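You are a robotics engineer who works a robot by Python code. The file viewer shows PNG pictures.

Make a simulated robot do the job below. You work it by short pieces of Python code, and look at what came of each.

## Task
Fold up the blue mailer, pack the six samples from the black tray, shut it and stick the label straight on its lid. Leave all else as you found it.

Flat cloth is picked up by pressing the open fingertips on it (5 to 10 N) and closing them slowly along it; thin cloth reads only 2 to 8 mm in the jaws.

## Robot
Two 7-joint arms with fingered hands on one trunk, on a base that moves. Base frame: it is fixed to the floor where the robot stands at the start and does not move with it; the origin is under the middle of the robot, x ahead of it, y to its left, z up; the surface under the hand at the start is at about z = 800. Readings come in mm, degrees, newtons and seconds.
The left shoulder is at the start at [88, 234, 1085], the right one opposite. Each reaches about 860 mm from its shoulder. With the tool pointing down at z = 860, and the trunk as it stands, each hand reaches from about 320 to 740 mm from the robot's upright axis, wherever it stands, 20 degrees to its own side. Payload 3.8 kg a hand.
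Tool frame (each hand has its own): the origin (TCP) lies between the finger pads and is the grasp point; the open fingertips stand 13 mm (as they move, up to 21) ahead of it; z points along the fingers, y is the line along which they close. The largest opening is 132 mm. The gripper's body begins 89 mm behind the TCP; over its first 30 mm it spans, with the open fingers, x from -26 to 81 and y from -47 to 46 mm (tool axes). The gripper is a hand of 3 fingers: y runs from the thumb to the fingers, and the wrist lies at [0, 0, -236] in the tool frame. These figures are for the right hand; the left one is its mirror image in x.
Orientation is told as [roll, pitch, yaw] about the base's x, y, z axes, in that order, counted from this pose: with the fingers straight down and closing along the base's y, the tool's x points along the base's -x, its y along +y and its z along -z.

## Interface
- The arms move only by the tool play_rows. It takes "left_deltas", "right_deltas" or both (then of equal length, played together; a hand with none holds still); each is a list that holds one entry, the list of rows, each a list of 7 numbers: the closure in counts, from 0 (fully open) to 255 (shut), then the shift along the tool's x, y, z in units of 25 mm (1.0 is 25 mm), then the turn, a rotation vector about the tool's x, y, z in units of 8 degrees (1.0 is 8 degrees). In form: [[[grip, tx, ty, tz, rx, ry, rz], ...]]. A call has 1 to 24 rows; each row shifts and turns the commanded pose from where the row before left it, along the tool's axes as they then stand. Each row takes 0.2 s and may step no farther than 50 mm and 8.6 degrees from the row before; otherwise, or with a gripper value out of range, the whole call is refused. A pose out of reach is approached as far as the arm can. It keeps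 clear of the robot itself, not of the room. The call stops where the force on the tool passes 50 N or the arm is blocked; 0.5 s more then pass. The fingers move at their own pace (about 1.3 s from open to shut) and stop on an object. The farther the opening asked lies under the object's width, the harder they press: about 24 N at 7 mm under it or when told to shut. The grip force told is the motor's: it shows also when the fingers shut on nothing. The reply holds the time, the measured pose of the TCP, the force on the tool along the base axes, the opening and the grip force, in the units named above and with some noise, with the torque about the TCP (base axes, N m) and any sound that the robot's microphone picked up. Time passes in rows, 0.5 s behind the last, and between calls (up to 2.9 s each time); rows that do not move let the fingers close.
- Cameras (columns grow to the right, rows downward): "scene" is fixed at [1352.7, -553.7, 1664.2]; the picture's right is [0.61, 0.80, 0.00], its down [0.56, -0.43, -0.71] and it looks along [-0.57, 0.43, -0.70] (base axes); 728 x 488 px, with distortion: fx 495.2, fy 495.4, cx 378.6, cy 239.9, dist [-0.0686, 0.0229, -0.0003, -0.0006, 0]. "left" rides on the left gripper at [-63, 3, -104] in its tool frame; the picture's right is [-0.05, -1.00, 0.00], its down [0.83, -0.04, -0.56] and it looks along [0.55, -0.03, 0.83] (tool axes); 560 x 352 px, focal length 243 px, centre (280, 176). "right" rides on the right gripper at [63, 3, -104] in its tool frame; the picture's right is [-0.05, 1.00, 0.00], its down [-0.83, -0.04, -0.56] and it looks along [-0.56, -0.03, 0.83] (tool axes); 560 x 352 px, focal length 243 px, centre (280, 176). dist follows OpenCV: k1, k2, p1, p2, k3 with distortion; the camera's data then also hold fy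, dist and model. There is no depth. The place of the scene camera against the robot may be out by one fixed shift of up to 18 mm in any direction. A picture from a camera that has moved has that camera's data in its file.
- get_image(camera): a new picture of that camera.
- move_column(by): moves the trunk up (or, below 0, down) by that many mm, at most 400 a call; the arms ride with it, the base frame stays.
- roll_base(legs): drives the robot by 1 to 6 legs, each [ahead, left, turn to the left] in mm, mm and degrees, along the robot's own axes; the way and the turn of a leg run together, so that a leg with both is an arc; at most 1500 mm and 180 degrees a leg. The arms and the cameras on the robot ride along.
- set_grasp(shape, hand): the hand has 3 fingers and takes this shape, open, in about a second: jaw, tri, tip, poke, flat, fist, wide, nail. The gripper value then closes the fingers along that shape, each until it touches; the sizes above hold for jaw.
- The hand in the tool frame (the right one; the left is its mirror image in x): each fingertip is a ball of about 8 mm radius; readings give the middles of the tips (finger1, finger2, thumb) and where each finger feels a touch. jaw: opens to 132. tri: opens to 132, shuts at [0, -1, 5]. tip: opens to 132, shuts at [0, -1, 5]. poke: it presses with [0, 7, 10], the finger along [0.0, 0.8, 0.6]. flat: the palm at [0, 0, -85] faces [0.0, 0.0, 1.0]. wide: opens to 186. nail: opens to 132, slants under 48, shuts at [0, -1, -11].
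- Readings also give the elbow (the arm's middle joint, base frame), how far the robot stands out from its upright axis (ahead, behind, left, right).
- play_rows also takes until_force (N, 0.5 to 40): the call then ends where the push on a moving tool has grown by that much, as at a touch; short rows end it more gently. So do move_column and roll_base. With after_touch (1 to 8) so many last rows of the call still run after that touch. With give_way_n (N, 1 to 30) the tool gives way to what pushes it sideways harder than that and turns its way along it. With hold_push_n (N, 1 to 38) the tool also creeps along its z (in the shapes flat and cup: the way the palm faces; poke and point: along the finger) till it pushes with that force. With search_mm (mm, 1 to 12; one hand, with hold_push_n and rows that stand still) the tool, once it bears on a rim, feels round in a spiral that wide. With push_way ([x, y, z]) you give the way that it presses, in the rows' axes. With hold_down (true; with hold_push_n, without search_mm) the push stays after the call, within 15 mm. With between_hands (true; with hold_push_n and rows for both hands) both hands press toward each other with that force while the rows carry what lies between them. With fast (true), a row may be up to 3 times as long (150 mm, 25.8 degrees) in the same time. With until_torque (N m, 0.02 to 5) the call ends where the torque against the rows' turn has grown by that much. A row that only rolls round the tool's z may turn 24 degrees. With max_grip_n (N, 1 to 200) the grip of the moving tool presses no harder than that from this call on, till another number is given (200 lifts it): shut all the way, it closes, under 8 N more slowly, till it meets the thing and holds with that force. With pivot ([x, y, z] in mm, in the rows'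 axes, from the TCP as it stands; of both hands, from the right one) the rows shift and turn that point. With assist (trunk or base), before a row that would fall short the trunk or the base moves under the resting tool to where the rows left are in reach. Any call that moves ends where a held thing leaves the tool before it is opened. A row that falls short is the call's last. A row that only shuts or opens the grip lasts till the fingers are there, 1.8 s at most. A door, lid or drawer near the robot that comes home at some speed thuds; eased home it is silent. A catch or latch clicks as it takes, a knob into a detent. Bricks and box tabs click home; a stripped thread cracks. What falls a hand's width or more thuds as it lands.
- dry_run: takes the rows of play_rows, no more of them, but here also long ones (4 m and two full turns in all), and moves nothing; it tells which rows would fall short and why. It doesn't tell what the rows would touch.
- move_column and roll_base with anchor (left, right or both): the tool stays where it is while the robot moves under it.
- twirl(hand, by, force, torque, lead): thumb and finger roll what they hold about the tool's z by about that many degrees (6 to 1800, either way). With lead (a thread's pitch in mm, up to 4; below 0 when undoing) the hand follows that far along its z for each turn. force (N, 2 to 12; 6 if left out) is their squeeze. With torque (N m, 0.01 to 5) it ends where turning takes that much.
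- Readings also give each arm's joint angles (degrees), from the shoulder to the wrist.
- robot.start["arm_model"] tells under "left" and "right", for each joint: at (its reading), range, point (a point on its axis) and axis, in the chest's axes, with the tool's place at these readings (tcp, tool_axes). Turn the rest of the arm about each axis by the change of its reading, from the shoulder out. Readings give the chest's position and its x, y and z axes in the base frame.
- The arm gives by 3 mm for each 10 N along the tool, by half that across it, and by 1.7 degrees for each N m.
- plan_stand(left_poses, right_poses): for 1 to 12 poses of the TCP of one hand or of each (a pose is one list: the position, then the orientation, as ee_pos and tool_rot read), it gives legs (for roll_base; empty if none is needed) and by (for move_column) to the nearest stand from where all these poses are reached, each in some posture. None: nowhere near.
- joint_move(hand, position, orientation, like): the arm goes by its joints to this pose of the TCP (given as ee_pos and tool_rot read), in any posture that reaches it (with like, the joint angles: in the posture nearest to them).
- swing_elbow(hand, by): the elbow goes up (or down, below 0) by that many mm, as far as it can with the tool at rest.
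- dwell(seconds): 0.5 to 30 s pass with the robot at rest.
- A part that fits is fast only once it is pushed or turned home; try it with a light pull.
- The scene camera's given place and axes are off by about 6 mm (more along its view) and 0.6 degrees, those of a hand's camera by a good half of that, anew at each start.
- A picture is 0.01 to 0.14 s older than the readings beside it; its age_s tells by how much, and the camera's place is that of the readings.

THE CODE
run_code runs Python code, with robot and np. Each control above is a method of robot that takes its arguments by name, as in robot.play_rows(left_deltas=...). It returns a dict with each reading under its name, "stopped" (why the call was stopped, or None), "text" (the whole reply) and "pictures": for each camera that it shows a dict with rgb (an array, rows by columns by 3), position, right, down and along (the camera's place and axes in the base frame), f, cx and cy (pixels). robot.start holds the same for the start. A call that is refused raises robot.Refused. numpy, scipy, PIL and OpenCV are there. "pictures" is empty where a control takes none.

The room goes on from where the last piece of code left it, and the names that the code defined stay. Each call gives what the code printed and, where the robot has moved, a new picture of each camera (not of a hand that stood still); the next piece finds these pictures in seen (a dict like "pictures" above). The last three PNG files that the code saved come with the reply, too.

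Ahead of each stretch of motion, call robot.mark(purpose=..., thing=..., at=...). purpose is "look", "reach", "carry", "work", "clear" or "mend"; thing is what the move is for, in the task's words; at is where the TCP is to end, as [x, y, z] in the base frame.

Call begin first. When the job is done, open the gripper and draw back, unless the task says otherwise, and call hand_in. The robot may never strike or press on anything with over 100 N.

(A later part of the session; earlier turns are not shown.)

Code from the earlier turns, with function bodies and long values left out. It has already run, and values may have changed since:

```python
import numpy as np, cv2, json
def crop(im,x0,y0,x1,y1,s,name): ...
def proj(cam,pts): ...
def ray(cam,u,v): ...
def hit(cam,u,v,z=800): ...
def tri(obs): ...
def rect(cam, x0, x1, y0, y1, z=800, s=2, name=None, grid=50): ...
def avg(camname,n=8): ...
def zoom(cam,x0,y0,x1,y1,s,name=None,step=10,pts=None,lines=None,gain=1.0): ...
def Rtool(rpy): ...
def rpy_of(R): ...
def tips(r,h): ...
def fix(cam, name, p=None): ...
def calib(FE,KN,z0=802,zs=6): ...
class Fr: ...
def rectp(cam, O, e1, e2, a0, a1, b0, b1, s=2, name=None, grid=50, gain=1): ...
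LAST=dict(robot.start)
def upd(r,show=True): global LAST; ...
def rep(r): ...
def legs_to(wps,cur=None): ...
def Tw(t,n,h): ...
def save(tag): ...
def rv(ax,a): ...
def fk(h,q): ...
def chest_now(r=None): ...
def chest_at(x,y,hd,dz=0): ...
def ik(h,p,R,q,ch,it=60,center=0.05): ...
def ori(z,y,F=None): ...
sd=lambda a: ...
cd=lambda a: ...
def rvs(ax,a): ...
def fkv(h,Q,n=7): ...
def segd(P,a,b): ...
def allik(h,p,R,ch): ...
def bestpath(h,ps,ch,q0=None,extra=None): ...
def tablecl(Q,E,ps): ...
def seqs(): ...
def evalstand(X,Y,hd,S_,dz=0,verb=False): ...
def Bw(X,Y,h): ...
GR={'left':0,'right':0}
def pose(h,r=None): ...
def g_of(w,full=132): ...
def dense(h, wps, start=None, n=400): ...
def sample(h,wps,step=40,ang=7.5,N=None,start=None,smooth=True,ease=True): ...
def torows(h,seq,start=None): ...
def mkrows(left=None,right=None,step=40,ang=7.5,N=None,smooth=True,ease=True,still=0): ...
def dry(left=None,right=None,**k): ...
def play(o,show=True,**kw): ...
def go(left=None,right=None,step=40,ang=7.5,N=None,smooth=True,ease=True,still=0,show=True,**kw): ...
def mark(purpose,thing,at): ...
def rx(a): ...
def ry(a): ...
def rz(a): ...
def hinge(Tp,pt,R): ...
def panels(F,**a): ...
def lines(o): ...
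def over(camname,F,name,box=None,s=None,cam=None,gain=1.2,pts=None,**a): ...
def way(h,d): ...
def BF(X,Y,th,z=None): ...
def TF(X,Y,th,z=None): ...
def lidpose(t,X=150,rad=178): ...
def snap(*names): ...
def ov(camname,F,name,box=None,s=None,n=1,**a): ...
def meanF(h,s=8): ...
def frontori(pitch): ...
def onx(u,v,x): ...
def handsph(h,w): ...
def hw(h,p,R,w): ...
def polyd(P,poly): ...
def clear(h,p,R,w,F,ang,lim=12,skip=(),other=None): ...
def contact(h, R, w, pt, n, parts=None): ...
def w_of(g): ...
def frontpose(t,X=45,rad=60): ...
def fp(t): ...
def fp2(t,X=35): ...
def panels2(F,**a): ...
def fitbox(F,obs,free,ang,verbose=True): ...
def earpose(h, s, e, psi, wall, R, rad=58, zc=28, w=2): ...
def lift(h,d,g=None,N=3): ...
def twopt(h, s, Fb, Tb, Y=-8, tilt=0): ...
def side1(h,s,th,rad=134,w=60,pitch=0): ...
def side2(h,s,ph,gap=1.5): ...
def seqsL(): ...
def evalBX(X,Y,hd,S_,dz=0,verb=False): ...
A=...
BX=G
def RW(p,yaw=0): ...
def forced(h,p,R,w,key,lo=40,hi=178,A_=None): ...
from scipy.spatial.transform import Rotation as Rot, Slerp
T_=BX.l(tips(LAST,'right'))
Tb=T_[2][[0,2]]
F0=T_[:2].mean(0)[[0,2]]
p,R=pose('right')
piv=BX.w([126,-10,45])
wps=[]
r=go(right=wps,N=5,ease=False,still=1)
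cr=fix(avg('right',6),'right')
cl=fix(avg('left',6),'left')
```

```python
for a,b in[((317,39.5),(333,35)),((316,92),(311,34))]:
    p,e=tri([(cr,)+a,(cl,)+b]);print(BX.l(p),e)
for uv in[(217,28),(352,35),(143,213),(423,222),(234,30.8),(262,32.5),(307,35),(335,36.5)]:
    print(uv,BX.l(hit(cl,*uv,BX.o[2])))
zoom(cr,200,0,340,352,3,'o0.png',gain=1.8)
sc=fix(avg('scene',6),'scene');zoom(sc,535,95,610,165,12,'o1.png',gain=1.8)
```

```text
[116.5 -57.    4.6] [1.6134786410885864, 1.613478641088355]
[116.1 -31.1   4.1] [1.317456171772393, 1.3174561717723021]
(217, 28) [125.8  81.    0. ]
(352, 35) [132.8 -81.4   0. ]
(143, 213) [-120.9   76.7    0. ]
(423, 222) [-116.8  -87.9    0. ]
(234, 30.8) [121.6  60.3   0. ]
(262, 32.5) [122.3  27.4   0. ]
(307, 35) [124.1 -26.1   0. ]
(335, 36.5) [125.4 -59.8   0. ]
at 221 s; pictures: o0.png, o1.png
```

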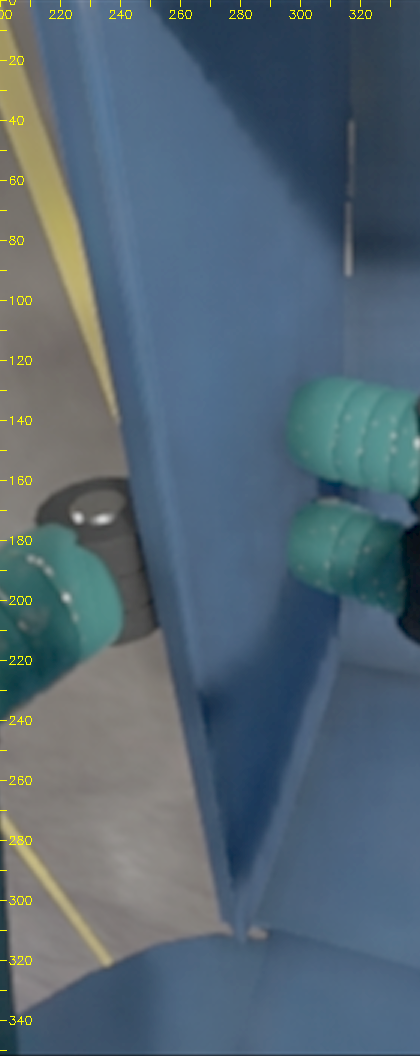

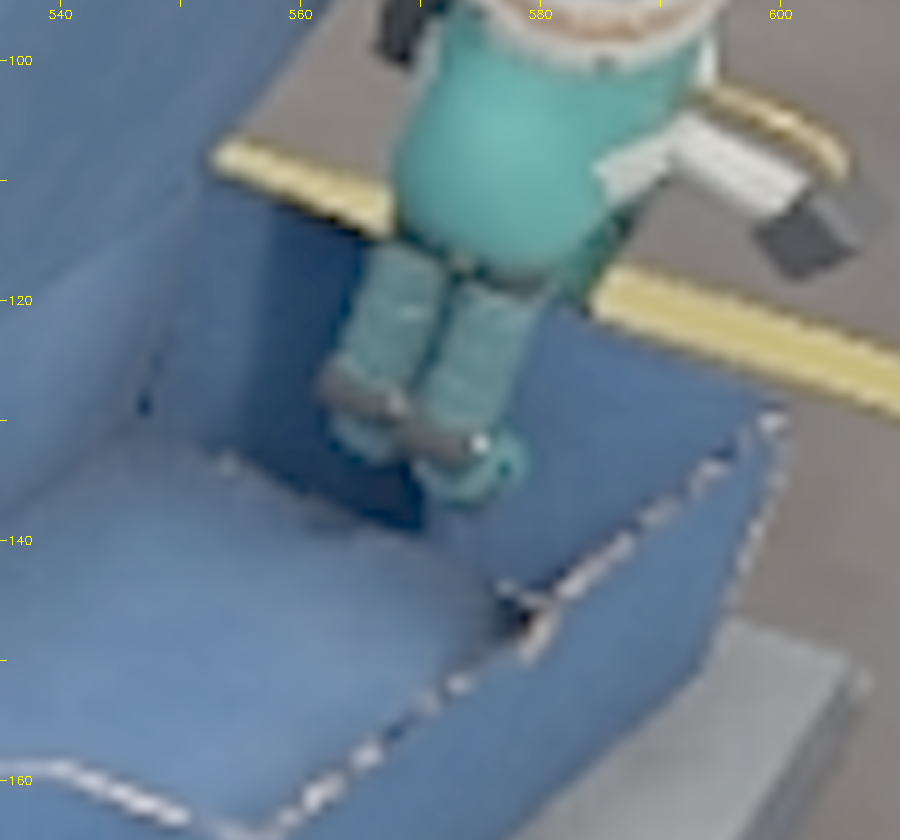

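```python
A.update(front=90.5,back=90.5,efL=90,ebL=90,efR=90,ebR=90,outR=90,inR=179)
def RP(pit,yaw,roll=0,s=1):
    z=np.array([s*cd(pit)*cd(yaw),cd(pit)*sd(yaw),-sd(pit)]);R=ori(z,[0,0,1],BX)
    return R@rz(roll)
def gap2(a,b):
    C,r_,N=hw(*a);C2,r2,N2=hw(*b);D=np.linalg.norm(C[:,None]-C2[None],axis=2)-r_[:,None]-r2[None];i,j=np.unravel_index(D.argmin(),D.shape);return D[i,j],N[i],N2[j]
def presspose(h,R,pt):
    S_,N=handsph(h,0);c=S_[N.index('th1'),:3];return np.array(pt)+[0,0,8.3]-R@c
def mind(h,p,R,w,keys,A_=None):
    C,r_,N=hw(h,p,R,w);Fm=Fr(BX.o[0],BX.o[1],BX.th,BX.o[2]-1.5);P=panels(Fm,**(A_ or A))
    return min((float((polyd(C,P[k])-r_-1.5).min()),k) for k in keys)
pr,Rr=pose('right');piv=BX.w([122,-10,43])
print(handsph('left',0)[0][20:28])
for a in(0,18,30):
    Q=BX.R@ry(a)@BX.R.T;o=('right',piv+Q@(pr-piv),Q@Rr,10);res=[]
    for Y in(-60,-50,35,42,50,56):
      for pit in(30,36,42,50):
        for yaw in(0,10,20,30,40,55,70):
          for roll in(-30,-15,0,15,30):
            R=RP(pit,yaw,roll);p=presspose('left',R,BX.w([122,Y,78]));g_=gap2(('left',p,R,0),o);m=mind('left',p,R,0,('lid','tuck','dustR','back','front'))
            res.append((round(min(g_[0],m[0]+4),1),Y,pit,yaw,roll,g_[1:],m[1]))
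    res.sort(reverse=True);print(a,res[:5])
```

```text
[[ -0.   -8.3   4.6   8. ]
 [ -0.  -15.2  -3.7   8. ]
 [ -0.  -22.  -12.    9.3]
 [ -0.  -31.  -26.5   9. ]
 [ -0.  -40.  -41.   11. ]
 [ -0.  -36.  -58.   10.5]
 [ -0.  -32.  -75.   10.5]
 [ -0.  -28.  -92.   11. ]]
0 [(np.float64(8.1), -60, 36, 70, 30, ('f20', 'th5'), 'front'), (np.float64(6.9), -60, 42, 70, 30, ('th6', 'cam'), 'front'), (6.2, -60, 30, 55, 30, ('f26', 'cam'), 'front'), (6.0, -60, 30, 70, 30, ('f20', 'th5'), 'front'), (np.float64(5.5), -60, 36, 55, 30, ('palm', 'cam'), 'front')]
18 [(0.5, 35, 30, 10, 0, ('f15', 'palm'), 'lid'), (np.float64(0.0), 42, 30, 20, 0, ('cam', 'palm'), 'lid'), (-0.3, 56, 30, 20, 15, ('f16', 'palm'), 'dustR'), (np.float64(-2.0), 50, 36, 20, 15, ('f16', 'palm'), 'dustR'), (np.float64(-2.1), 56, 36, 20, 15, ('cam', 'palm'), 'dustR')]
30 [(np.float64(4.7), 50, 30, 20, 15, ('f15', 'palm'), 'dustR'), (np.float64(4.2), 50, 36, 20, 15, ('f15', 'palm'), 'dustR'), (np.float64(3.4), 35, 30, 20, 0, ('f15', 'palm'), 'lid'), (np.float64(2.5), 35, 36, 20, 0, ('th4', 'f24'), 'dustR'), (2.4, 50, 42, 20, 15, ('f15', 'palm'), 'dustR')]
at 221 s; pictures: none, as the robot has not moved
```

```python
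def lowpose(h,R,pt,w=0):
    S_,N=handsph(h,w);m=np.array([k[2:] in('0','1') for k in N]);S_=S_[m];C=S_[:,:3]@R.T;i=(C[:,2]-S_[:,3]).argmin()
    return np.array(pt)+[0,0,S_[i,3]]-C[i],np.array(N)[m][i]
for a in(0,10,18,28):
    Q=BX.R@ry(a)@BX.R.T;o=('right',piv+Q@(pr-piv),Q@Rr,10);res=[]
    for Y in(-64,-56,-48):
      for pit in(15,22,30,38):
        for yaw in(0,15,30,45,60,75,90):
          for roll in(-120,-105,-90,-75,-60,-45,-30,0,30,45):
            R=RP(pit,yaw,roll);p,nm=lowpose('left',R,BX.w([122,Y,78]));g_=gap2(('left',p,R,0),o)
            if g_[0]<6: continue
            m=mind('left',p,R,0,('lid','front'));m2=mind('left',p,R,0,('outR','inR'))
            if m2[0]<-1.5: continue
            res.append((round(float(min(g_[0],m[0]+8)),1),Y,pit,yaw,roll,str(nm),g_[1:],m[1]))
    res.sort(reverse=True);print(a);[print('  ',x) for x in res[:6]]
print(np.degrees(Rot.from_matrix(RP(19,1,-90).T@pose('left')[1]).magnitude()))
```

```text
0
   (13.2, -56, 38, 90, 45, 'th0', ('f21', 'th5'), 'front')
   (12.8, -64, 38, 60, 45, 'th0', ('th5', 'cam'), 'front')
   (12.5, -64, 38, 90, 45, 'th0', ('f20', 'th5'), 'front')
   (12.3, -64, 38, 75, 45, 'th0', ('th5', 'cam'), 'front')
   (12.2, -64, 30, 75, 45, 'th1', ('f2nail', 'th5'), 'front')
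   (12.0, -56, 38, 75, 30, 'th0', ('f23', 'palm'), 'front')
10
   (14.8, -64, 22, 60, -105, 'f20', ('f13', 'cam'), 'front')
   (13.9, -56, 22, 60, -105, 'f20', ('f13', 'f16'), 'front')
   (13.3, -64, 15, 45, -90, 'f20', ('f13', 'cam'), 'front')
   (12.7, -64, 15, 45, -105, 'f20', ('f13', 'f16'), 'front')
   (12.6, -56, 30, 75, -120, 'f20', ('f15', 'cam'), 'front')
   (12.6, -64, 22, 45, -105, 'f20', ('f13', 'f16'), 'front')
18
   (16.3, -64, 15, 45, -90, 'f20', ('f13', 'f16'), 'front')
   (15.5, -56, 15, 75, -90, 'f20', ('f13', 'cam'), 'front')
   (15.5, -64, 22, 60, -90, 'f20', ('f12', 'cam'), 'front')
   (15.2, -64, 15, 60, -90, 'f20', ('f12', 'cam'), 'front')
   (15.0, -64, 30, 60, -90, 'f20', ('f13', 'cam'), 'front')
   (14.6, -56, 22, 75, -90, 'f20', ('f13', 'cam'), 'front')
28
   (17.8, -64, 15, 45, -75, 'f20', ('f11', 'cam'), 'front')
   (17.0, -64, 15, 60, -75, 'f20', ('f12', 'cam'), 'front')
   (16.8, -56, 15, 75, -75, 'f20', ('f12', 'f16'), 'front')
   (16.8, -64, 22, 60, -75, 'f20', ('f12', 'cam'), 'front')
   (16.6, -64, 22, 45, -75, 'f20', ('f12', 'f16'), 'front')
   (16.1, -64, 30, 75, -75, 'f20', ('f13', 'cam'), 'front')
0.3133223281013903
at 221 s; pictures: none, as the robot has not moved
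```

```python
for a in(18,28,36):
    Q=BX.R@ry(a)@BX.R.T;o=('right',piv+Q@(pr-piv),Q@Rr,10);res=[]
    for Y in(-66,-58):
      for pit in(22,30,38,46,54):
        for yaw in(0,15,30,45,60):
          for roll in(-120,-90,-60,-45,-30,-15,0,15,30):
            R=RP(pit,yaw,roll);p,nm=lowpose('left',R,BX.w([121,Y,78]));g_=min(gap2(('left',p+BX.v(d),R,0),o) for d in([0,0,0],[-6,0,10],[-25,-8,16],[-50,-15,20]))
            if g_[0]<4: continue
            m=mind('left',p,R,0,('lid','front'));m2=mind('left',p,R,0,('outR','inR'))
            if m2[0]<-3: continue
            res.append((round(float(min(g_[0],m[0]+8)),1),Y,pit,yaw,roll,str(nm),g_[1:],m[1],round(m2[0],1)))
    res.sort(reverse=True);print(a);[print('  ',x) for x in res[:8]]
```

```text
18
   (7.1, -66, 22, 30, -90, 'f20', ('f13', 'f17'), 'front', 3.1)
   (6.5, -66, 22, 45, -90, 'f20', ('th2', 'cam'), 'front', 3.0)
   (6.1, -58, 22, 45, -60, 'f20', ('f12', 'cam'), 'front', 2.3)
   (4.8, -58, 22, 30, -60, 'f20', ('f24', 'f16'), 'front', 2.4)
   (4.4, -58, 30, 45, -60, 'f20', ('f14', 'palm'), 'front', 1.5)
28
   (13.3, -58, 22, 60, -60, 'f20', ('f12', 'cam'), 'front', 2.6)
   (11.6, -58, 22, 45, -60, 'f20', ('f22', 'f15'), 'front', 2.3)
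   (10.2, -66, 38, 60, -60, 'f20', ('f12', 'cam'), 'front', 1.7)
   (10.1, -58, 30, 60, -60, 'f20', ('f12', 'f17'), 'front', 2.0)
   (10.1, -58, 30, 45, -60, 'f20', ('f12', 'f17'), 'front', 1.5)
   (9.3, -66, 38, 45, -60, 'f20', ('f12', 'cam'), 'front', 1.1)
   (9.2, -66, 30, 45, -60, 'f20', ('f12', 'cam'), 'front', 1.5)
   (9.1, -66, 30, 60, -60, 'f20', ('f12', 'cam'), 'front', 2.0)
36
   (17.2, -66, 30, 60, -60, 'f20', ('f10', 'cam'), 'front', 2.0)
   (15.8, -66, 22, 60, -60, 'f20', ('f10', 'cam'), 'front', 2.6)
   (14.9, -66, 38, 45, -60, 'f20', ('f12', 'f17'), 'front', 1.1)
   (14.8, -66, 30, 45, -60, 'f20', ('f10', 'cam'), 'front', 1.5)
   (14.2, -66, 38, 60, -60, 'f20', ('f12', 'f16'), 'front', 1.7)
   (14.1, -66, 22, 45, -60, 'f20', ('f10', 'cam'), 'front', 2.3)
   (13.6, -58, 22, 60, -60, 'f20', ('f11', 'f16'), 'front', 2.6)
   (13.4, -66, 30, 30, -60, 'f20', ('f10', 'cam'), 'front', 1.4)
at 221 s; pictures: none, as the robot has not moved
```

```python
def gw(w): return g_of(w,186)
def check(W,w0,full,A_=None,lim=6,skip=(),step=20,N=None,oth=None):
    # W: {hand: waypoints}; w0: start openings; full: full opening of shape
    n=N or max(len(sample(h,v,step)) for h,v in W.items());S={h:sample(h,v,step,7.5,n) for h,v in W.items()};w=dict(w0)
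    for i in range(n):
        cur={}
        for h in S:
            p,R,g=S[h][i];wt=full[h]*(1-g/255);w[h]+=np.clip(wt-w[h],-20,20);cur[h]=(h,p,R,w[h])
        for h in('left','right'):
            if h not in cur: cur[h]=(h,)+tuple(pose(h))+(LAST[h+'_gripper_width'],)
        o=[(h[0],clear(*cur[h],BX,A_ or A,lim,skip)) for h in S];g_=gap2(cur['left'],cur['right'])
        print(i,[(BX.l(cur[h][1]).round(0).tolist(),round(cur[h][3])) for h in S],[x for x in o if x[1]],(round(float(g_[0])),)+g_[1:] if g_[0]<30 else '')
Rp=RP(30,52,-60);pp,nm=lowpose('left',Rp,BX.w([121.5,-63,78]));print(BX.l(pp),nm)
LW=[(BX.w([-122,-3,36]),RW(19,1),0),(BX.w([-146,-6,42]),RW(19,2),40),(BX.w([-160,-30,66]),RP(21,8,-88),140),(BX.w([-140,-66,104]),RP(23,18,-84),230),(BX.w([-10,-92,118]),RP(27,38,-70),255),(pp+BX.v([-30,-10,16]),Rp,255),(pp+BX.v([0,0,8]),Rp,255)]
Q=BX.R@ry(36)@BX.R.T;Qh=BX.R@ry(18)@BX.R.T
RWp=[(piv+Qh@(pr-piv)+[0,0,1],Qh@Rr,255),(piv+Q@(pr-piv)+[0,0,2],Q@Rr,255)]
dry(left=LW,right=RWp)
GR['left']=0
check({'left':LW,'right':RWp},{'left':186,'right':10},{'left':186,'right':132},step=28,skip=('inR','outR','efR','ebR'))
```

```text
[131.4 -71.8  93.7] f20
12 rows: every row is in reach
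left fingertips at the last pose, as now bent (base frame): [[692.0, 658.0, 951.0], [695.0, 645.0, 931.0], [816.0, 759.0, 866.0]]
right fingertips at the last pose, as now bent (base frame): [[701.0, 678.0, 844.0], [677.0, 676.0, 846.0], [687.0, 699.0, 837.0]]
0 [([-125.0, -3.0, 37.0], 182), ([121.0, -11.0, 44.0], 0)] [] 
1 [([-149.0, -7.0, 44.0], 162), ([121.0, -11.0, 45.0], 0)] [] 
2 [([-160.0, -27.0, 63.0], 142), ([121.0, -11.0, 45.0], 0)] [] 
3 [([-155.0, -46.0, 84.0], 122), ([121.0, -11.0, 45.0], 0)] [] 
4 [([-143.0, -63.0, 102.0], 102), ([121.0, -11.0, 45.0], 0)] [] 
5 [([-127.0, -74.0, 108.0], 82), ([121.0, -11.0, 45.0], 0)] [] 
6 [([-103.0, -82.0, 112.0], 62), ([121.0, -11.0, 46.0], 0)] [] 
7 [([-74.0, -88.0, 115.0], 42), ([121.0, -11.0, 46.0], 0)] [] 
8 [([-42.0, -92.0, 117.0], 22), ([121.0, -11.0, 46.0], 0)] [] 
9 [([-13.0, -92.0, 118.0], 2), ([121.0, -11.0, 46.0], 0)] [] 
10 [([13.0, -90.0, 118.0], 0), ([121.0, -11.0, 46.0], 0)] [] 
11 [([41.0, -88.0, 116.0], 0), ([121.0, -11.0, 46.0], 0)] [] 
12 [([68.0, -85.0, 114.0], 0), ([121.0, -11.0, 47.0], 0)] [] 
13 [([95.0, -83.0, 111.0], 0), ([122.0, -11.0, 47.0], 0)] [] (27, 'f10', 'f16')
14 [([120.0, -76.0, 105.0], 0), ([122.0, -11.0, 47.0], 0)] [] (17, 'f10', 'cam')
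15 [([131.0, -72.0, 102.0], 0), ([122.0, -11.0, 47.0], 0)] [] (15, 'f12', 'f16')
at 221 s; pictures: scene
```

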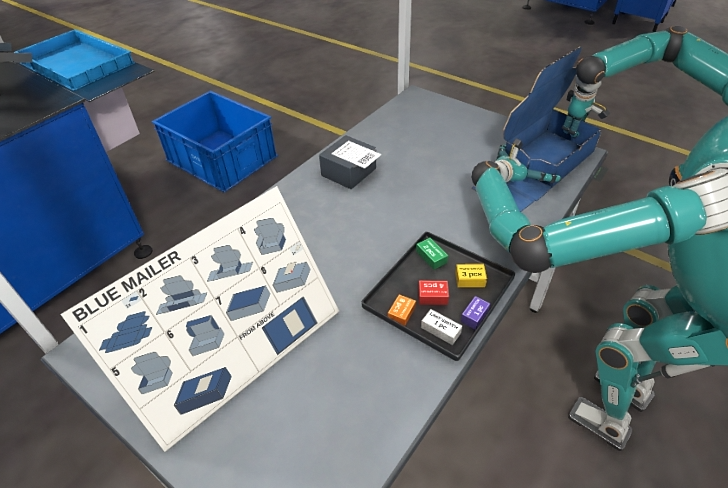

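```python
mark('reach','top of the right side wall of the blue mailer',pp)
r=robot.play_rows(left_deltas=[[[0,0,0,0,0,0,0]]]);GR['left']=0;upd(r,False)
r=go(left=LW,right=RWp,step=28,max_grip_n=11)
print(BX.l(tips(LAST,'left')),BX.l(tips(LAST,'right')))
ov('left',BX,'o1.png',None,2,**A)
ov('right',BX,'o2.png',None,2,**A)
```

```text
L: B[133.9 -73.  101.4] rot[40.4, -48.5, 99.9] F_B[-0.4 -0.7  0.4] T[0.0, -0.01, 0.02] w8.4 f0.0
R: B[123.   -9.9  43. ] rot[17.6, -4.6, -175.0] F_B[ 1.5 -0.7  2.2] T[0.1, 0.02, 0.02] w13.3 f11.1
t 227.2 stopped None ['right_touch: [[11.8, 7.3, 1.6], [-11.5, 8.7, 2.7], [-0.6, -3.8, 4.3]]', "left joints allow a turn about the tool's z of: [360.0, -100.0]", "right joints allow a turn about the tool's z of: [200.0, -140.0]"]
[[141.5 -65.9 109.8]
 [126.1 -66.5  91.7]
 [146.3 -84.6  91.3]] [[109.7 -21.6  42.3]
 [109.9   2.7  43. ]
 [132.3  -9.6  38.7]]
at 227 s; pictures: scene, right, left, o1.png, o2.png
```

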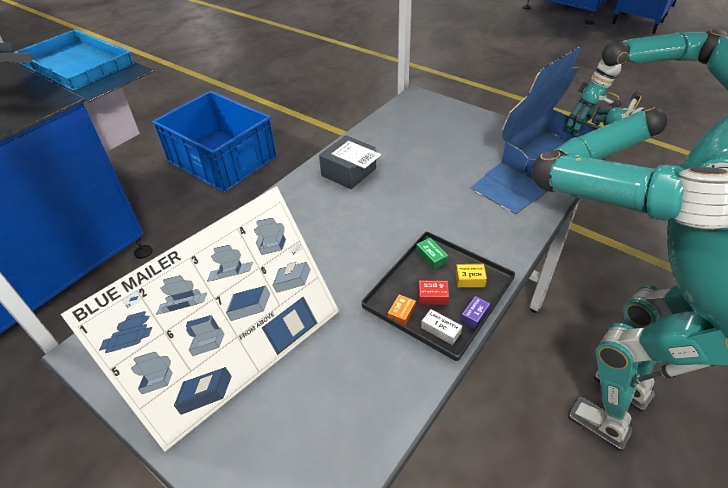

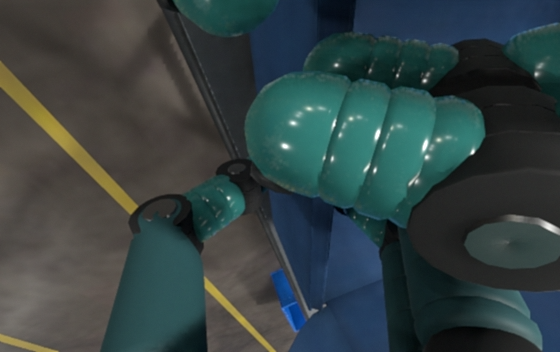

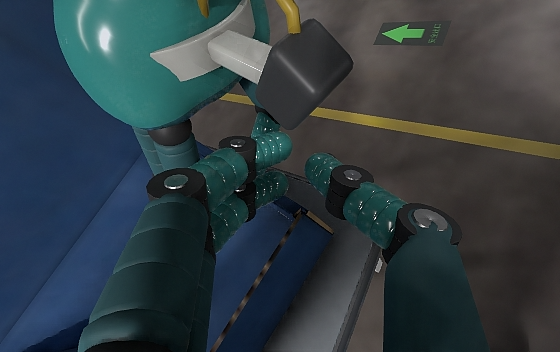

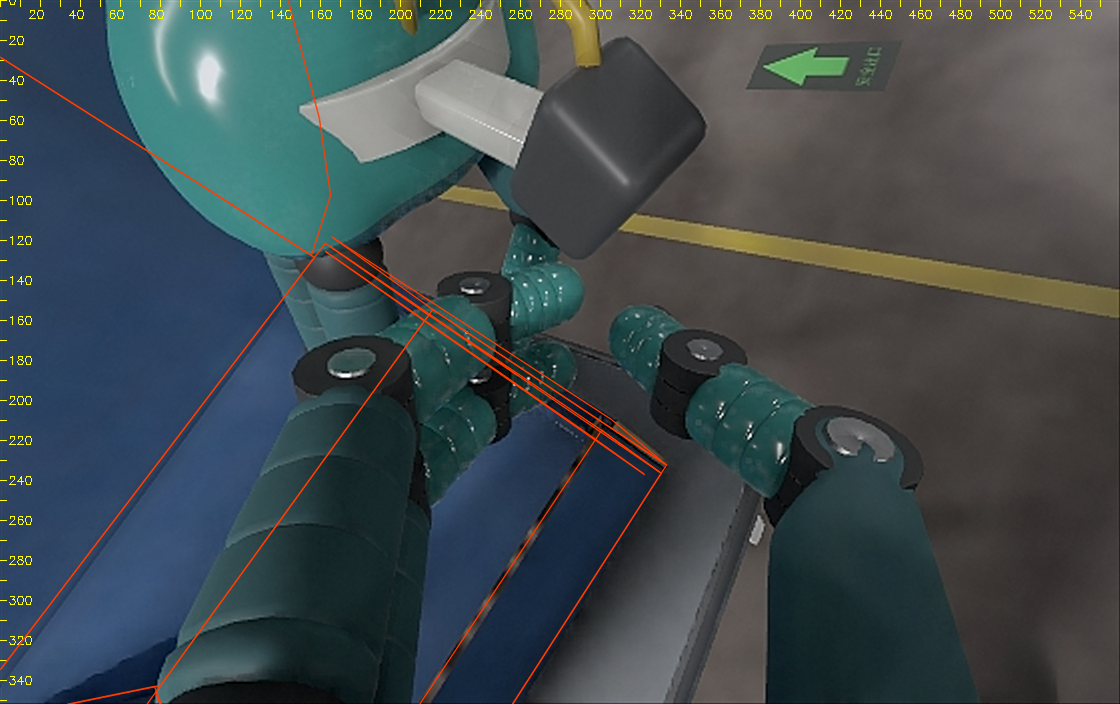

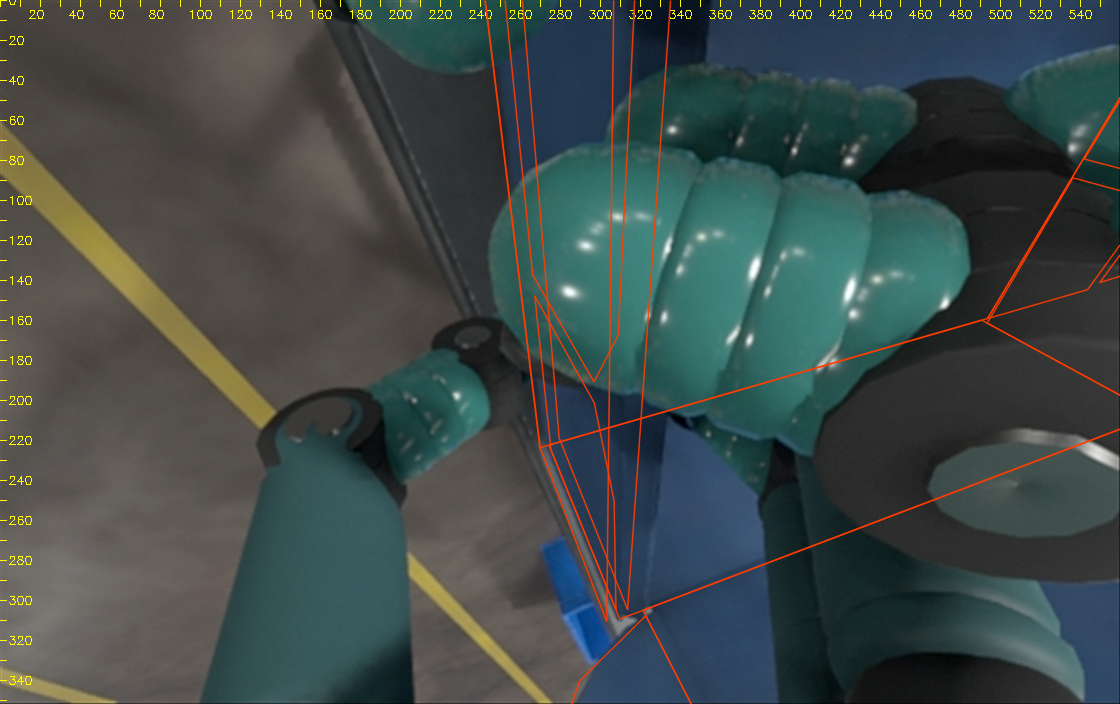

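```python
p,R=pose('left')
mark('work','top of the right side wall of the blue mailer',p+BX.v([-5,2,-12]))
r=go(left=[(p+BX.v([-5,2,-3]),R,255),(p+BX.v([-5,2,-20]),R,255)],N=9,ease=False,until_force=25)
print(BX.l(tips(LAST,'left')),BX.l(tips(LAST,'right')))
print(r['text'][-400:])
```

```text
L: B[132.4 -71.9  91. ] rot[42.1, -49.2, 98.2] F_B[ 3.4  0.5 21.7] T[-0.14, 0.21, -0.04] w0.0 f10.8
R: B[123.3 -10.1  43. ] rot[17.5, -4.6, -175.0] F_B[0.7 2.1 2.5] T[0.07, 0.04, 0.01] w11.2 f11.2
t 229.5 stopped None ['left_touch: [-, [16.7, 5.6, 6.5], -]', 'right_touch: [[10.8, 6.8, 2.1], [-12.8, 7.1, 2.5], [-0.2, -4.1, 4.6]]', "left joints allow a turn about the tool's z of: [360.0, -100.0]"]
[[140.6 -67.3  99.8]
 [124.8 -65.2  81.4]
 [135.9 -73.2  88.2]] [[110.5 -21.7  41.8]
 [110.1   2.1  44.2]
 [131.7 -10.3  37.1]]
.4, 112.6, 95.1, -71.1, -30.5]
right_elbow: [845.3, 1021.0, 1075.8]
left joints allow a turn about the tool's z of: [360.0, -100.0]
trunk travel left (down, up): [-373.0, 108.0]
robot x, y, heading: [1215.2, 590.6, -170.4]
stands out: [536.0, 280.0, 310.0, 554.0]
chest position: [1174.0, 580.0, 1072.1]
chest axes: [[-0.8798, -0.1457, -0.4525], [0.1634, -0.9866, -0.0001], [-0.4464, -0.074, 0.8917]]
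at 230 s; pictures: scene, left
```

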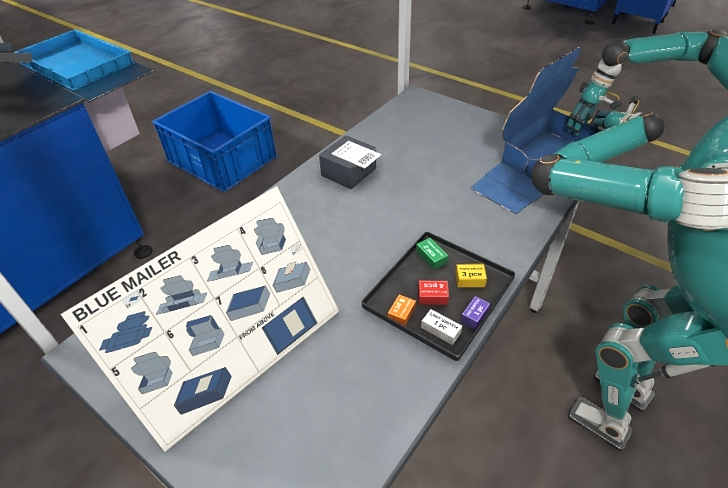

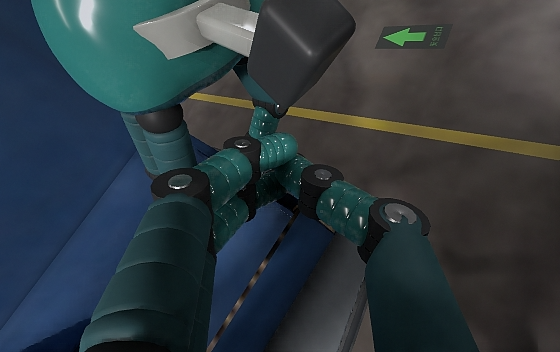

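```python
p,R=pose('left');print(BX.l(p+R@np.array([16.7,5.6,6.5])),[k for k in LAST.keys()])
r=lift('left',BX.v([0,0,15]),N=3);print(BX.l(tips(LAST,'left')))
p,R=pose('left');f2=BX.l(tips(LAST,'left'))[1];d=np.array([117.5-f2[0],-62-f2[1],0])
r=go(left=[(p+BX.v(d),R,255),(p+BX.v(d+[0,0,-18]),R,255)],N=9,ease=False,until_force=28)
print(BX.l(tips(LAST,'left')),BX.l(tips(LAST,'right')))
```

```text
[122.1 -63.6  77.7] ['stopped', 'text', 'clock', 'left_ee_pos', 'left_tool_rot', 'left_contact_force', 'left_torque', 'left_gripper_width', 'left_finger_force', 'left_shape', 'left_fingertips', 'left_joint angles', 'left_elbow', 'right_ee_pos', 'right_tool_rot', 'right_contact_force', 'right_torque', 'right_gripper_width', 'right_finger_force', 'right_shape', 'right_fingertips', 'right_joint angles', 'right_elbow', 'trunk travel left (down, up)', 'robot x, y, heading', 'stands out', 'chest position', 'chest axes', 'pictures', 'arm_model', 'cut short', "right joints allow a turn about the tool's z of", "left joints allow a turn about the tool's z of", 'left_touch', 'stopped in row 4 (left hand)', 'left_still pressing with', 'stopped in row 7 (left hand)', 'left_mean force', 'right_mean force', 'right_touch', 'right_still pressing with']
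[[138.  -66.2 104.3]
 [123.5 -66.3  84.4]
 [133.2 -72.3  92.8]]
L: B[127.  -70.2  93.4] rot[42.5, -49.8, 97.6] F_B[ 6.6 -1.7 27.4] T[-0.12, 0.18, -0.05] w0.0 f10.9
R: B[122.6 -10.3  42.8] rot[17.6, -4.7, -175.1] F_B[-2.6  1.4  1.5] T[0.07, 0.04, 0.03] w10.6 f10.8
t 232.7 stopped None ['left_touch: [-, [14.7, 2.9, 8.1], -]', 'right_touch: [[11.6, 7.5, 1.9], [-12.1, 6.7, 2.5], [-0.3, -3.4, 4.8]]', "left joints allow a turn about the tool's z of: [360.0, -100.0]"]
[[135.1 -65.7 102.3]
 [120.3 -65.8  83.4]
 [130.5 -71.5  90.6]] [[109.3 -22.   41.9]
 [109.4   1.9  44.1]
 [131.  -10.5  36.9]]
at 233 s; pictures: scene, left
```

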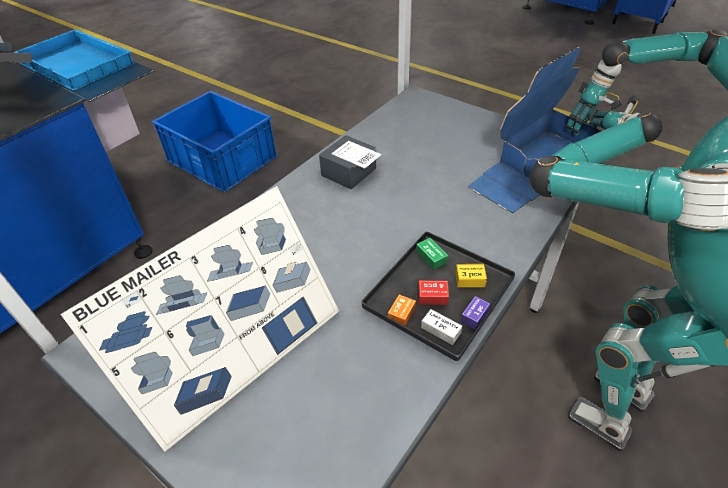

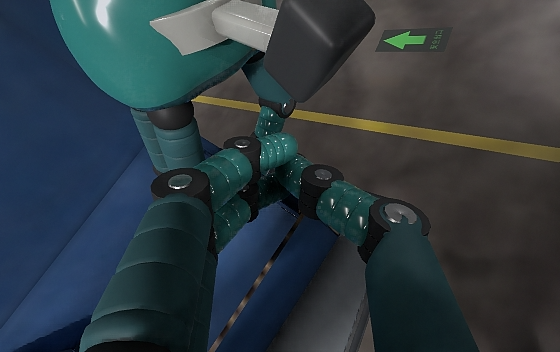

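```python
pl,Rl=pose('left');pr,Rr=pose('right')
r=go(left=[(pl+BX.v([7,-1,0]),Rl,255)],right=[(pr+BX.v([3.5,0,0]),Rr,255)],N=4,ease=False,still=2,max_grip_n=24)
print(BX.l(tips(LAST,'left')),BX.l(tips(LAST,'right')))
```

```text
L: B[134.  -68.9  89.4] rot[42.1, -49.3, 98.1] F_B[ 5.9 -0.3 20.9] T[-0.23, 0.08, -0.05] w0.0 f24.2
R: B[123.5 -11.6  43.2] rot[17.7, -4.7, -175.1] F_B[-5.2  2.4  1. ] T[0.09, -0.03, -0.06] w11.2 f23.7
t 234.0 stopped None ['left_mean force: [-0.64, 6.02, 21.36]', 'left_touch: [-, [13.7, 4.1, 2.9], -]', 'right_mean force: [-2.05, -6.17, 0.69]', 'right_touch: [[12.4, 6.9, 1.8], [-11.2, 7.2, 1.6], [0.7, -2.8, 3.8]]', "left joints allow a turn about the tool's z of: [360.0, -100.0]", "right joints allow a turn about the tool's z of: [200.0, -140.0]"]
[[144.1 -65.7  96.7]
 [126.7 -65.2  79.5]
 [135.3 -68.6  88.6]] [[111.  -23.   41.6]
 [110.8   1.1  43.7]
 [131.8 -11.6  38.7]]
at 234 s; pictures: scene, left
```

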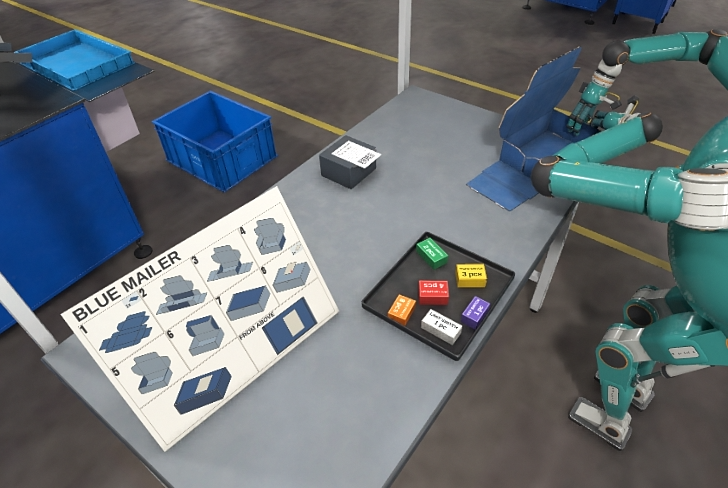

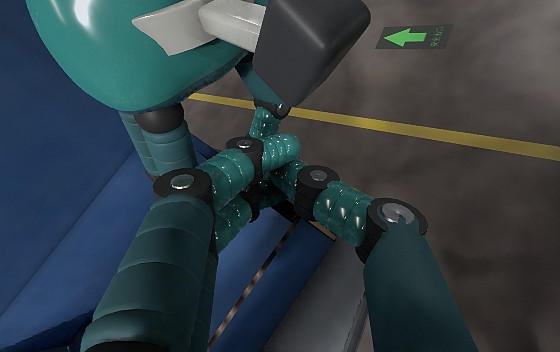

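```python
sc=fix(avg('scene',6),'scene');cr=fix(avg('right',3),'right');cl=fix(avg('left',3),'left')
over('scene',BX,'o1.png',(455,30,625,220),6,cam=sc,**A)
zoom(cr,0,0,560,352,2,'o2.png',gain=1.5)
zoom(cl,180,130,400,352,4,'o3.png',gain=2.2)
```

```text
at 234 s; pictures: o1.png, o2.png, o3.png
```

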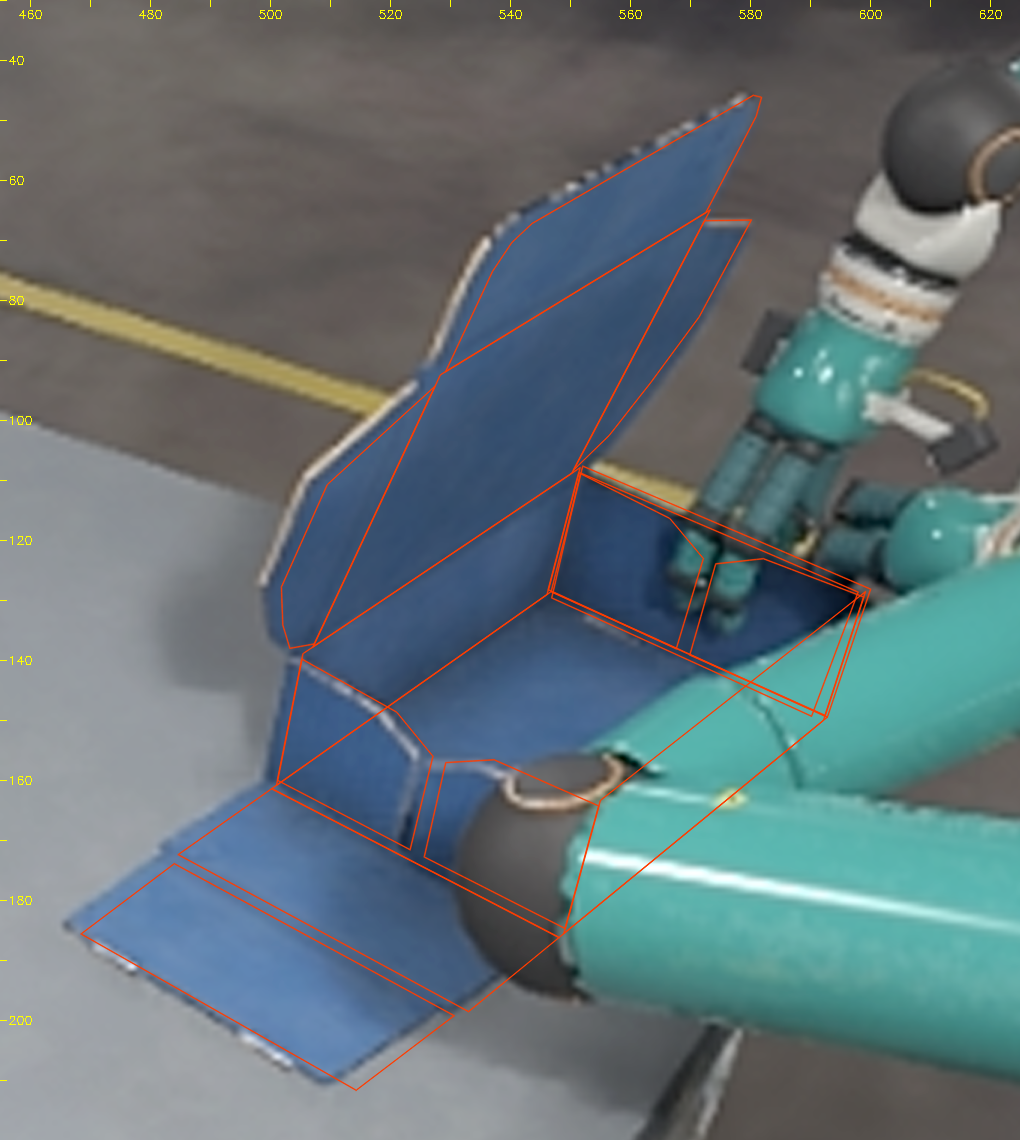

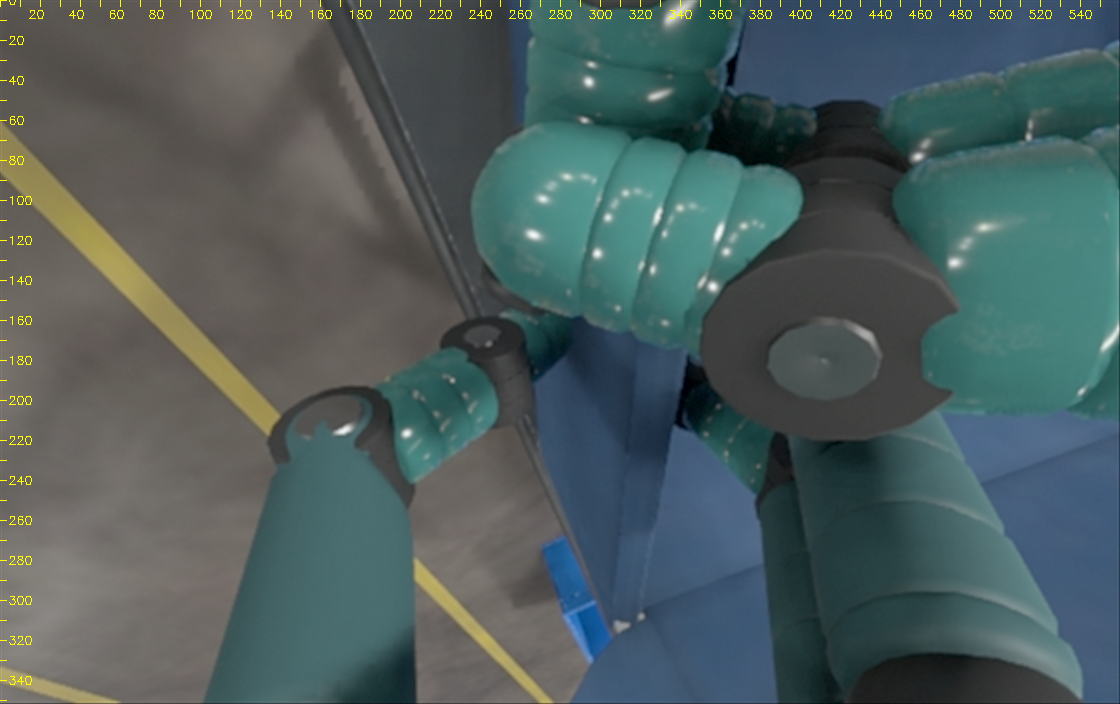

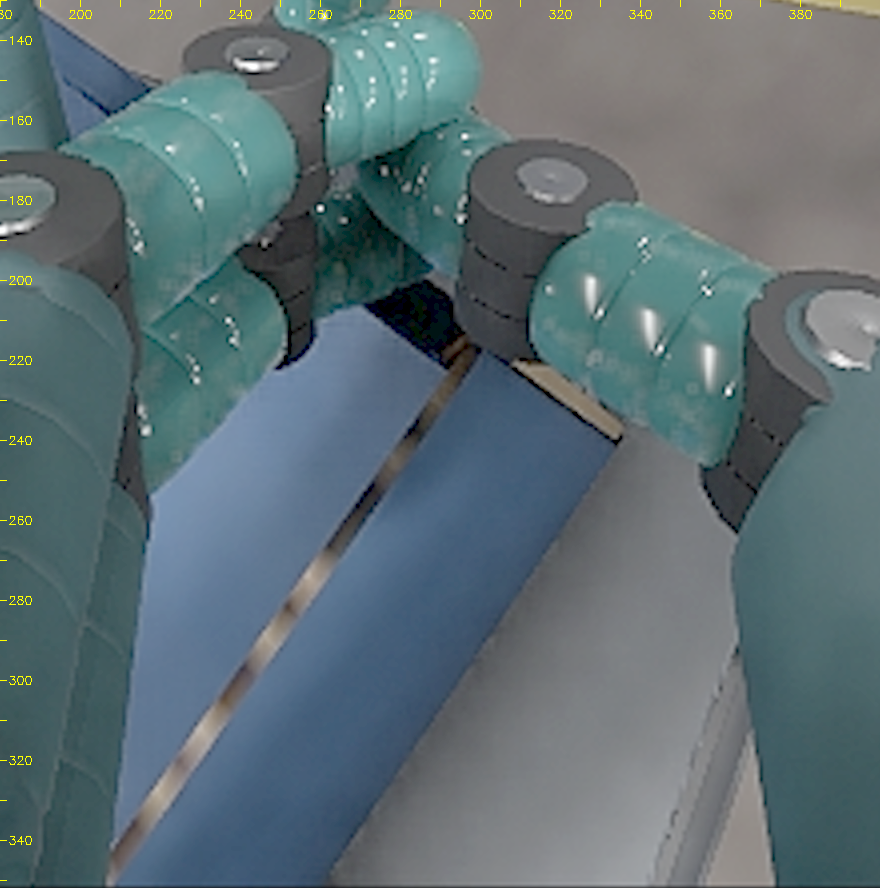

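```python
obs=[(sc,'inL',2,465.7,184),(sc,'inL',1,509,210.3),(sc,'dustL',3,499,127.5),(sc,'dustL',4,506.5,110),(sc,'dustR',4,579.5,66.8),(sc,'ebL',4,503,140),(sc,'outL',2,481.8,171.3),(sc,'ebL',2,524.5,156.3),(cl,'base',1,334,238)]
G,A2=fitbox(BX,obs,['X','Y','th','lid','back'],A)
print(G.l(tips(LAST,'right')),G.l(tips(LAST,'left')))
for uv in[(317,190),(342,185),(310,280),(325,280),(366,20)]:
    print(uv,G.l(hit(cr,*uv,G.o[2]+75.5)))
for uv in [(270,208),(282,170),(300,300)]: print(uv,G.l(hit(cr,*uv,G.o[2]-2)))
over('right',G,'o2.png',(240,150,380,340),5,cam=cr,**A2)
over('scene',G,'o1.png',(535,100,605,160),14,cam=sc,**{k:v for k,v in A2.items() if k not in('inR',)})
```

```text
{'X': -3.6, 'Y': 3.9, 'th': -1.3, 'lid': 10.6, 'back': 91.8} res [-0.8  0.2  1.   0.5  0.2 -0.7 -0.1 -0.3  0.5  0.   0.5 -0.9  0.1  0.   0.1 -0.2 -1.2  0.3]
[[115.2 -24.1  41.6]
 [114.5  -0.1  43.7]
 [135.8 -12.3  38.7]] [[149.4 -66.1  96.7]
 [132.  -66.   79.5]
 [140.5 -69.2  88.6]]
(317, 190) [128.2 -21.7  75.5]
(342, 185) [117.7 -21.   75.5]
(310, 280) [127.9  42.8  75.5]
(325, 280) [118.5  48.5  75.5]
(366, 20) [118.6 -74.4  75.5]
(270, 208) [128.7  62.8  -2. ]
(282, 170) [117.2  26.6  -2. ]
(300, 300) [ 98.5 247.   -2. ]
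at 234 s; pictures: o2.png, o1.png
```

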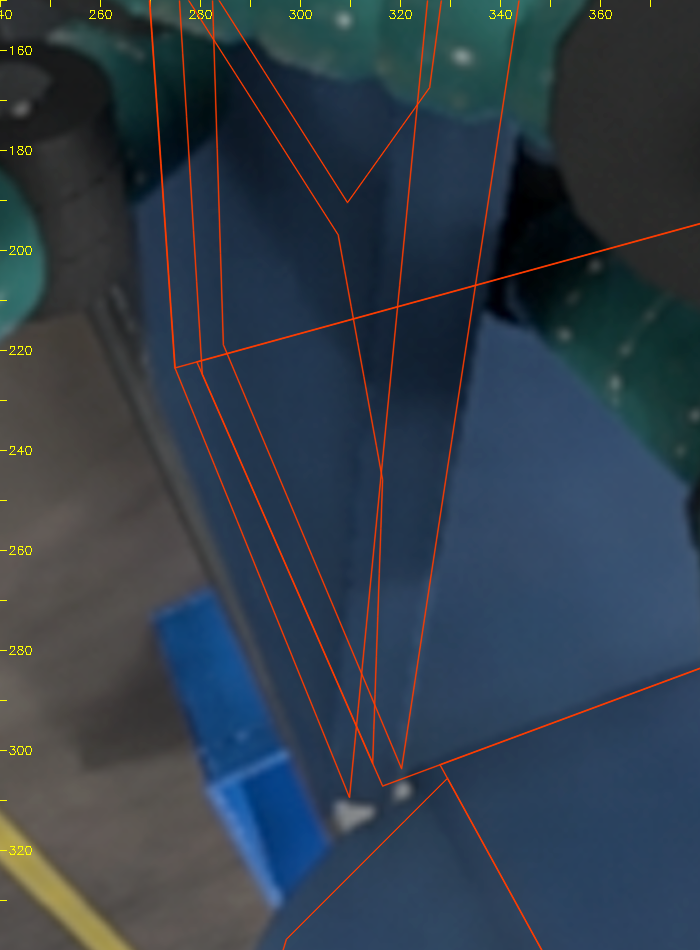

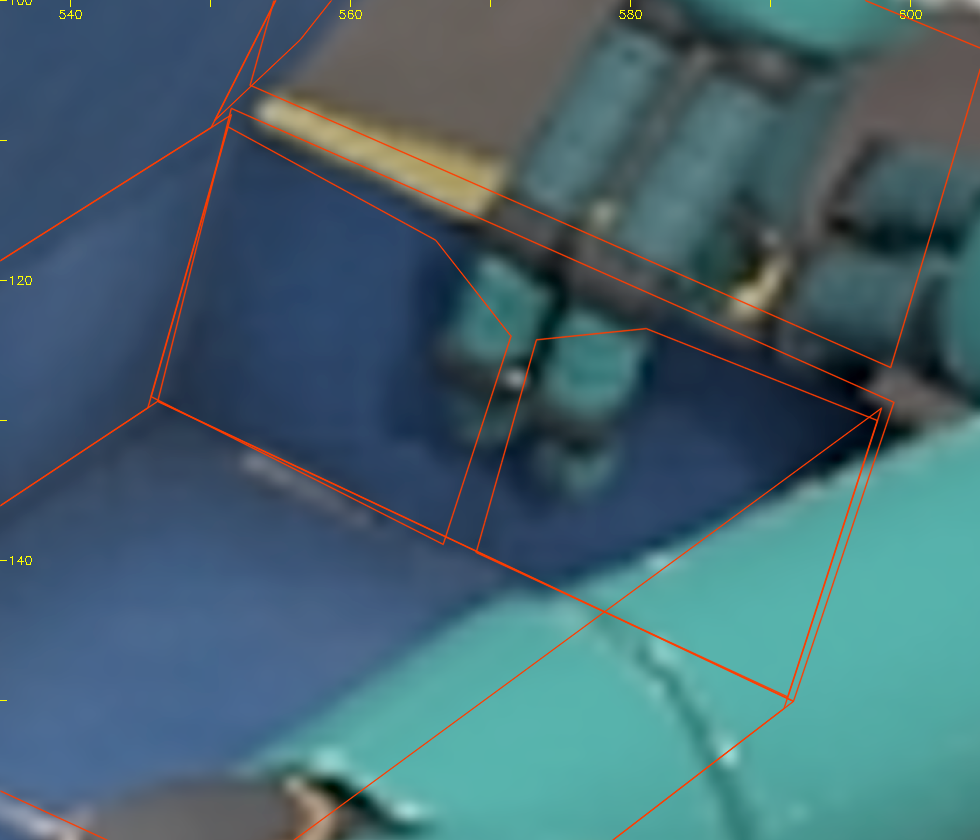

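```python
BX=G;B=BX;A.update(lid=11,back=91)
mark('mend','top of the right side wall of the blue mailer',pose('left')[0]+BX.v([-12,0,0]))
r=lift('left',BX.v([-1,0,19]),N=3);print(BX.l(tips(LAST,'left')),LAST['left_contact_force'])
p,R=pose('left');f2=BX.l(tips(LAST,'left'))[1];d=np.array([117.5-f2[0],-63-f2[1],89.5-f2[2]]);print(d)
r=go(left=[(p+BX.v([d[0]*.3,0,d[2]+1]),R,255),(p+BX.v(d),R,255)],N=3,ease=False,show=False)
pr,Rr=pose('right')
r=go(right=[(pr+BX.v([-1,0,-1.5]),Rr,255)],N=2,ease=False,max_grip_n=6.5)
print(BX.l(tips(LAST,'left')),BX.l(tips(LAST,'right')))
cr=fix(avg('right',3),'right');zoom(cr,200,0,560,352,3,'o2.png',gain=1.5)
```

```text
[[145.2 -63.5 103.3]
 [128.1 -65.1  85.7]
 [136.3 -66.8  95.4]] [0.4, 0.1, -0.1]
[-10.6   2.1   3.8]
L: B[125.1 -66.1  99.9] rot[40.7, -48.7, 99.7] F_B[-0.6  0.1  0.6] T[0.03, 0.01, -0.02] w0.0 f24.6
R: B[129.8 -12.2  42.4] rot[17.5, -4.6, -175.0] F_B[ 0.5 -1.3  3.7] T[0.05, 0.0, -0.03] w9.9 f7.4
t 237.1 stopped None ['right_touch: [[11.7, 5.9, 2.0], [-11.7, 6.2, 2.0], [0.6, -3.7, 4.4]]', "right joints allow a turn about the tool's z of: [200.0, -140.0]"]
[[135.2 -62.5 107. ]
 [118.1 -64.   89.4]
 [126.3 -65.8  99.1]] [[117.6 -23.9  40.8]
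 [117.6   0.4  42.4]
 [138.3 -11.8  36.7]]
at 237 s; pictures: scene, left, o2.png
```

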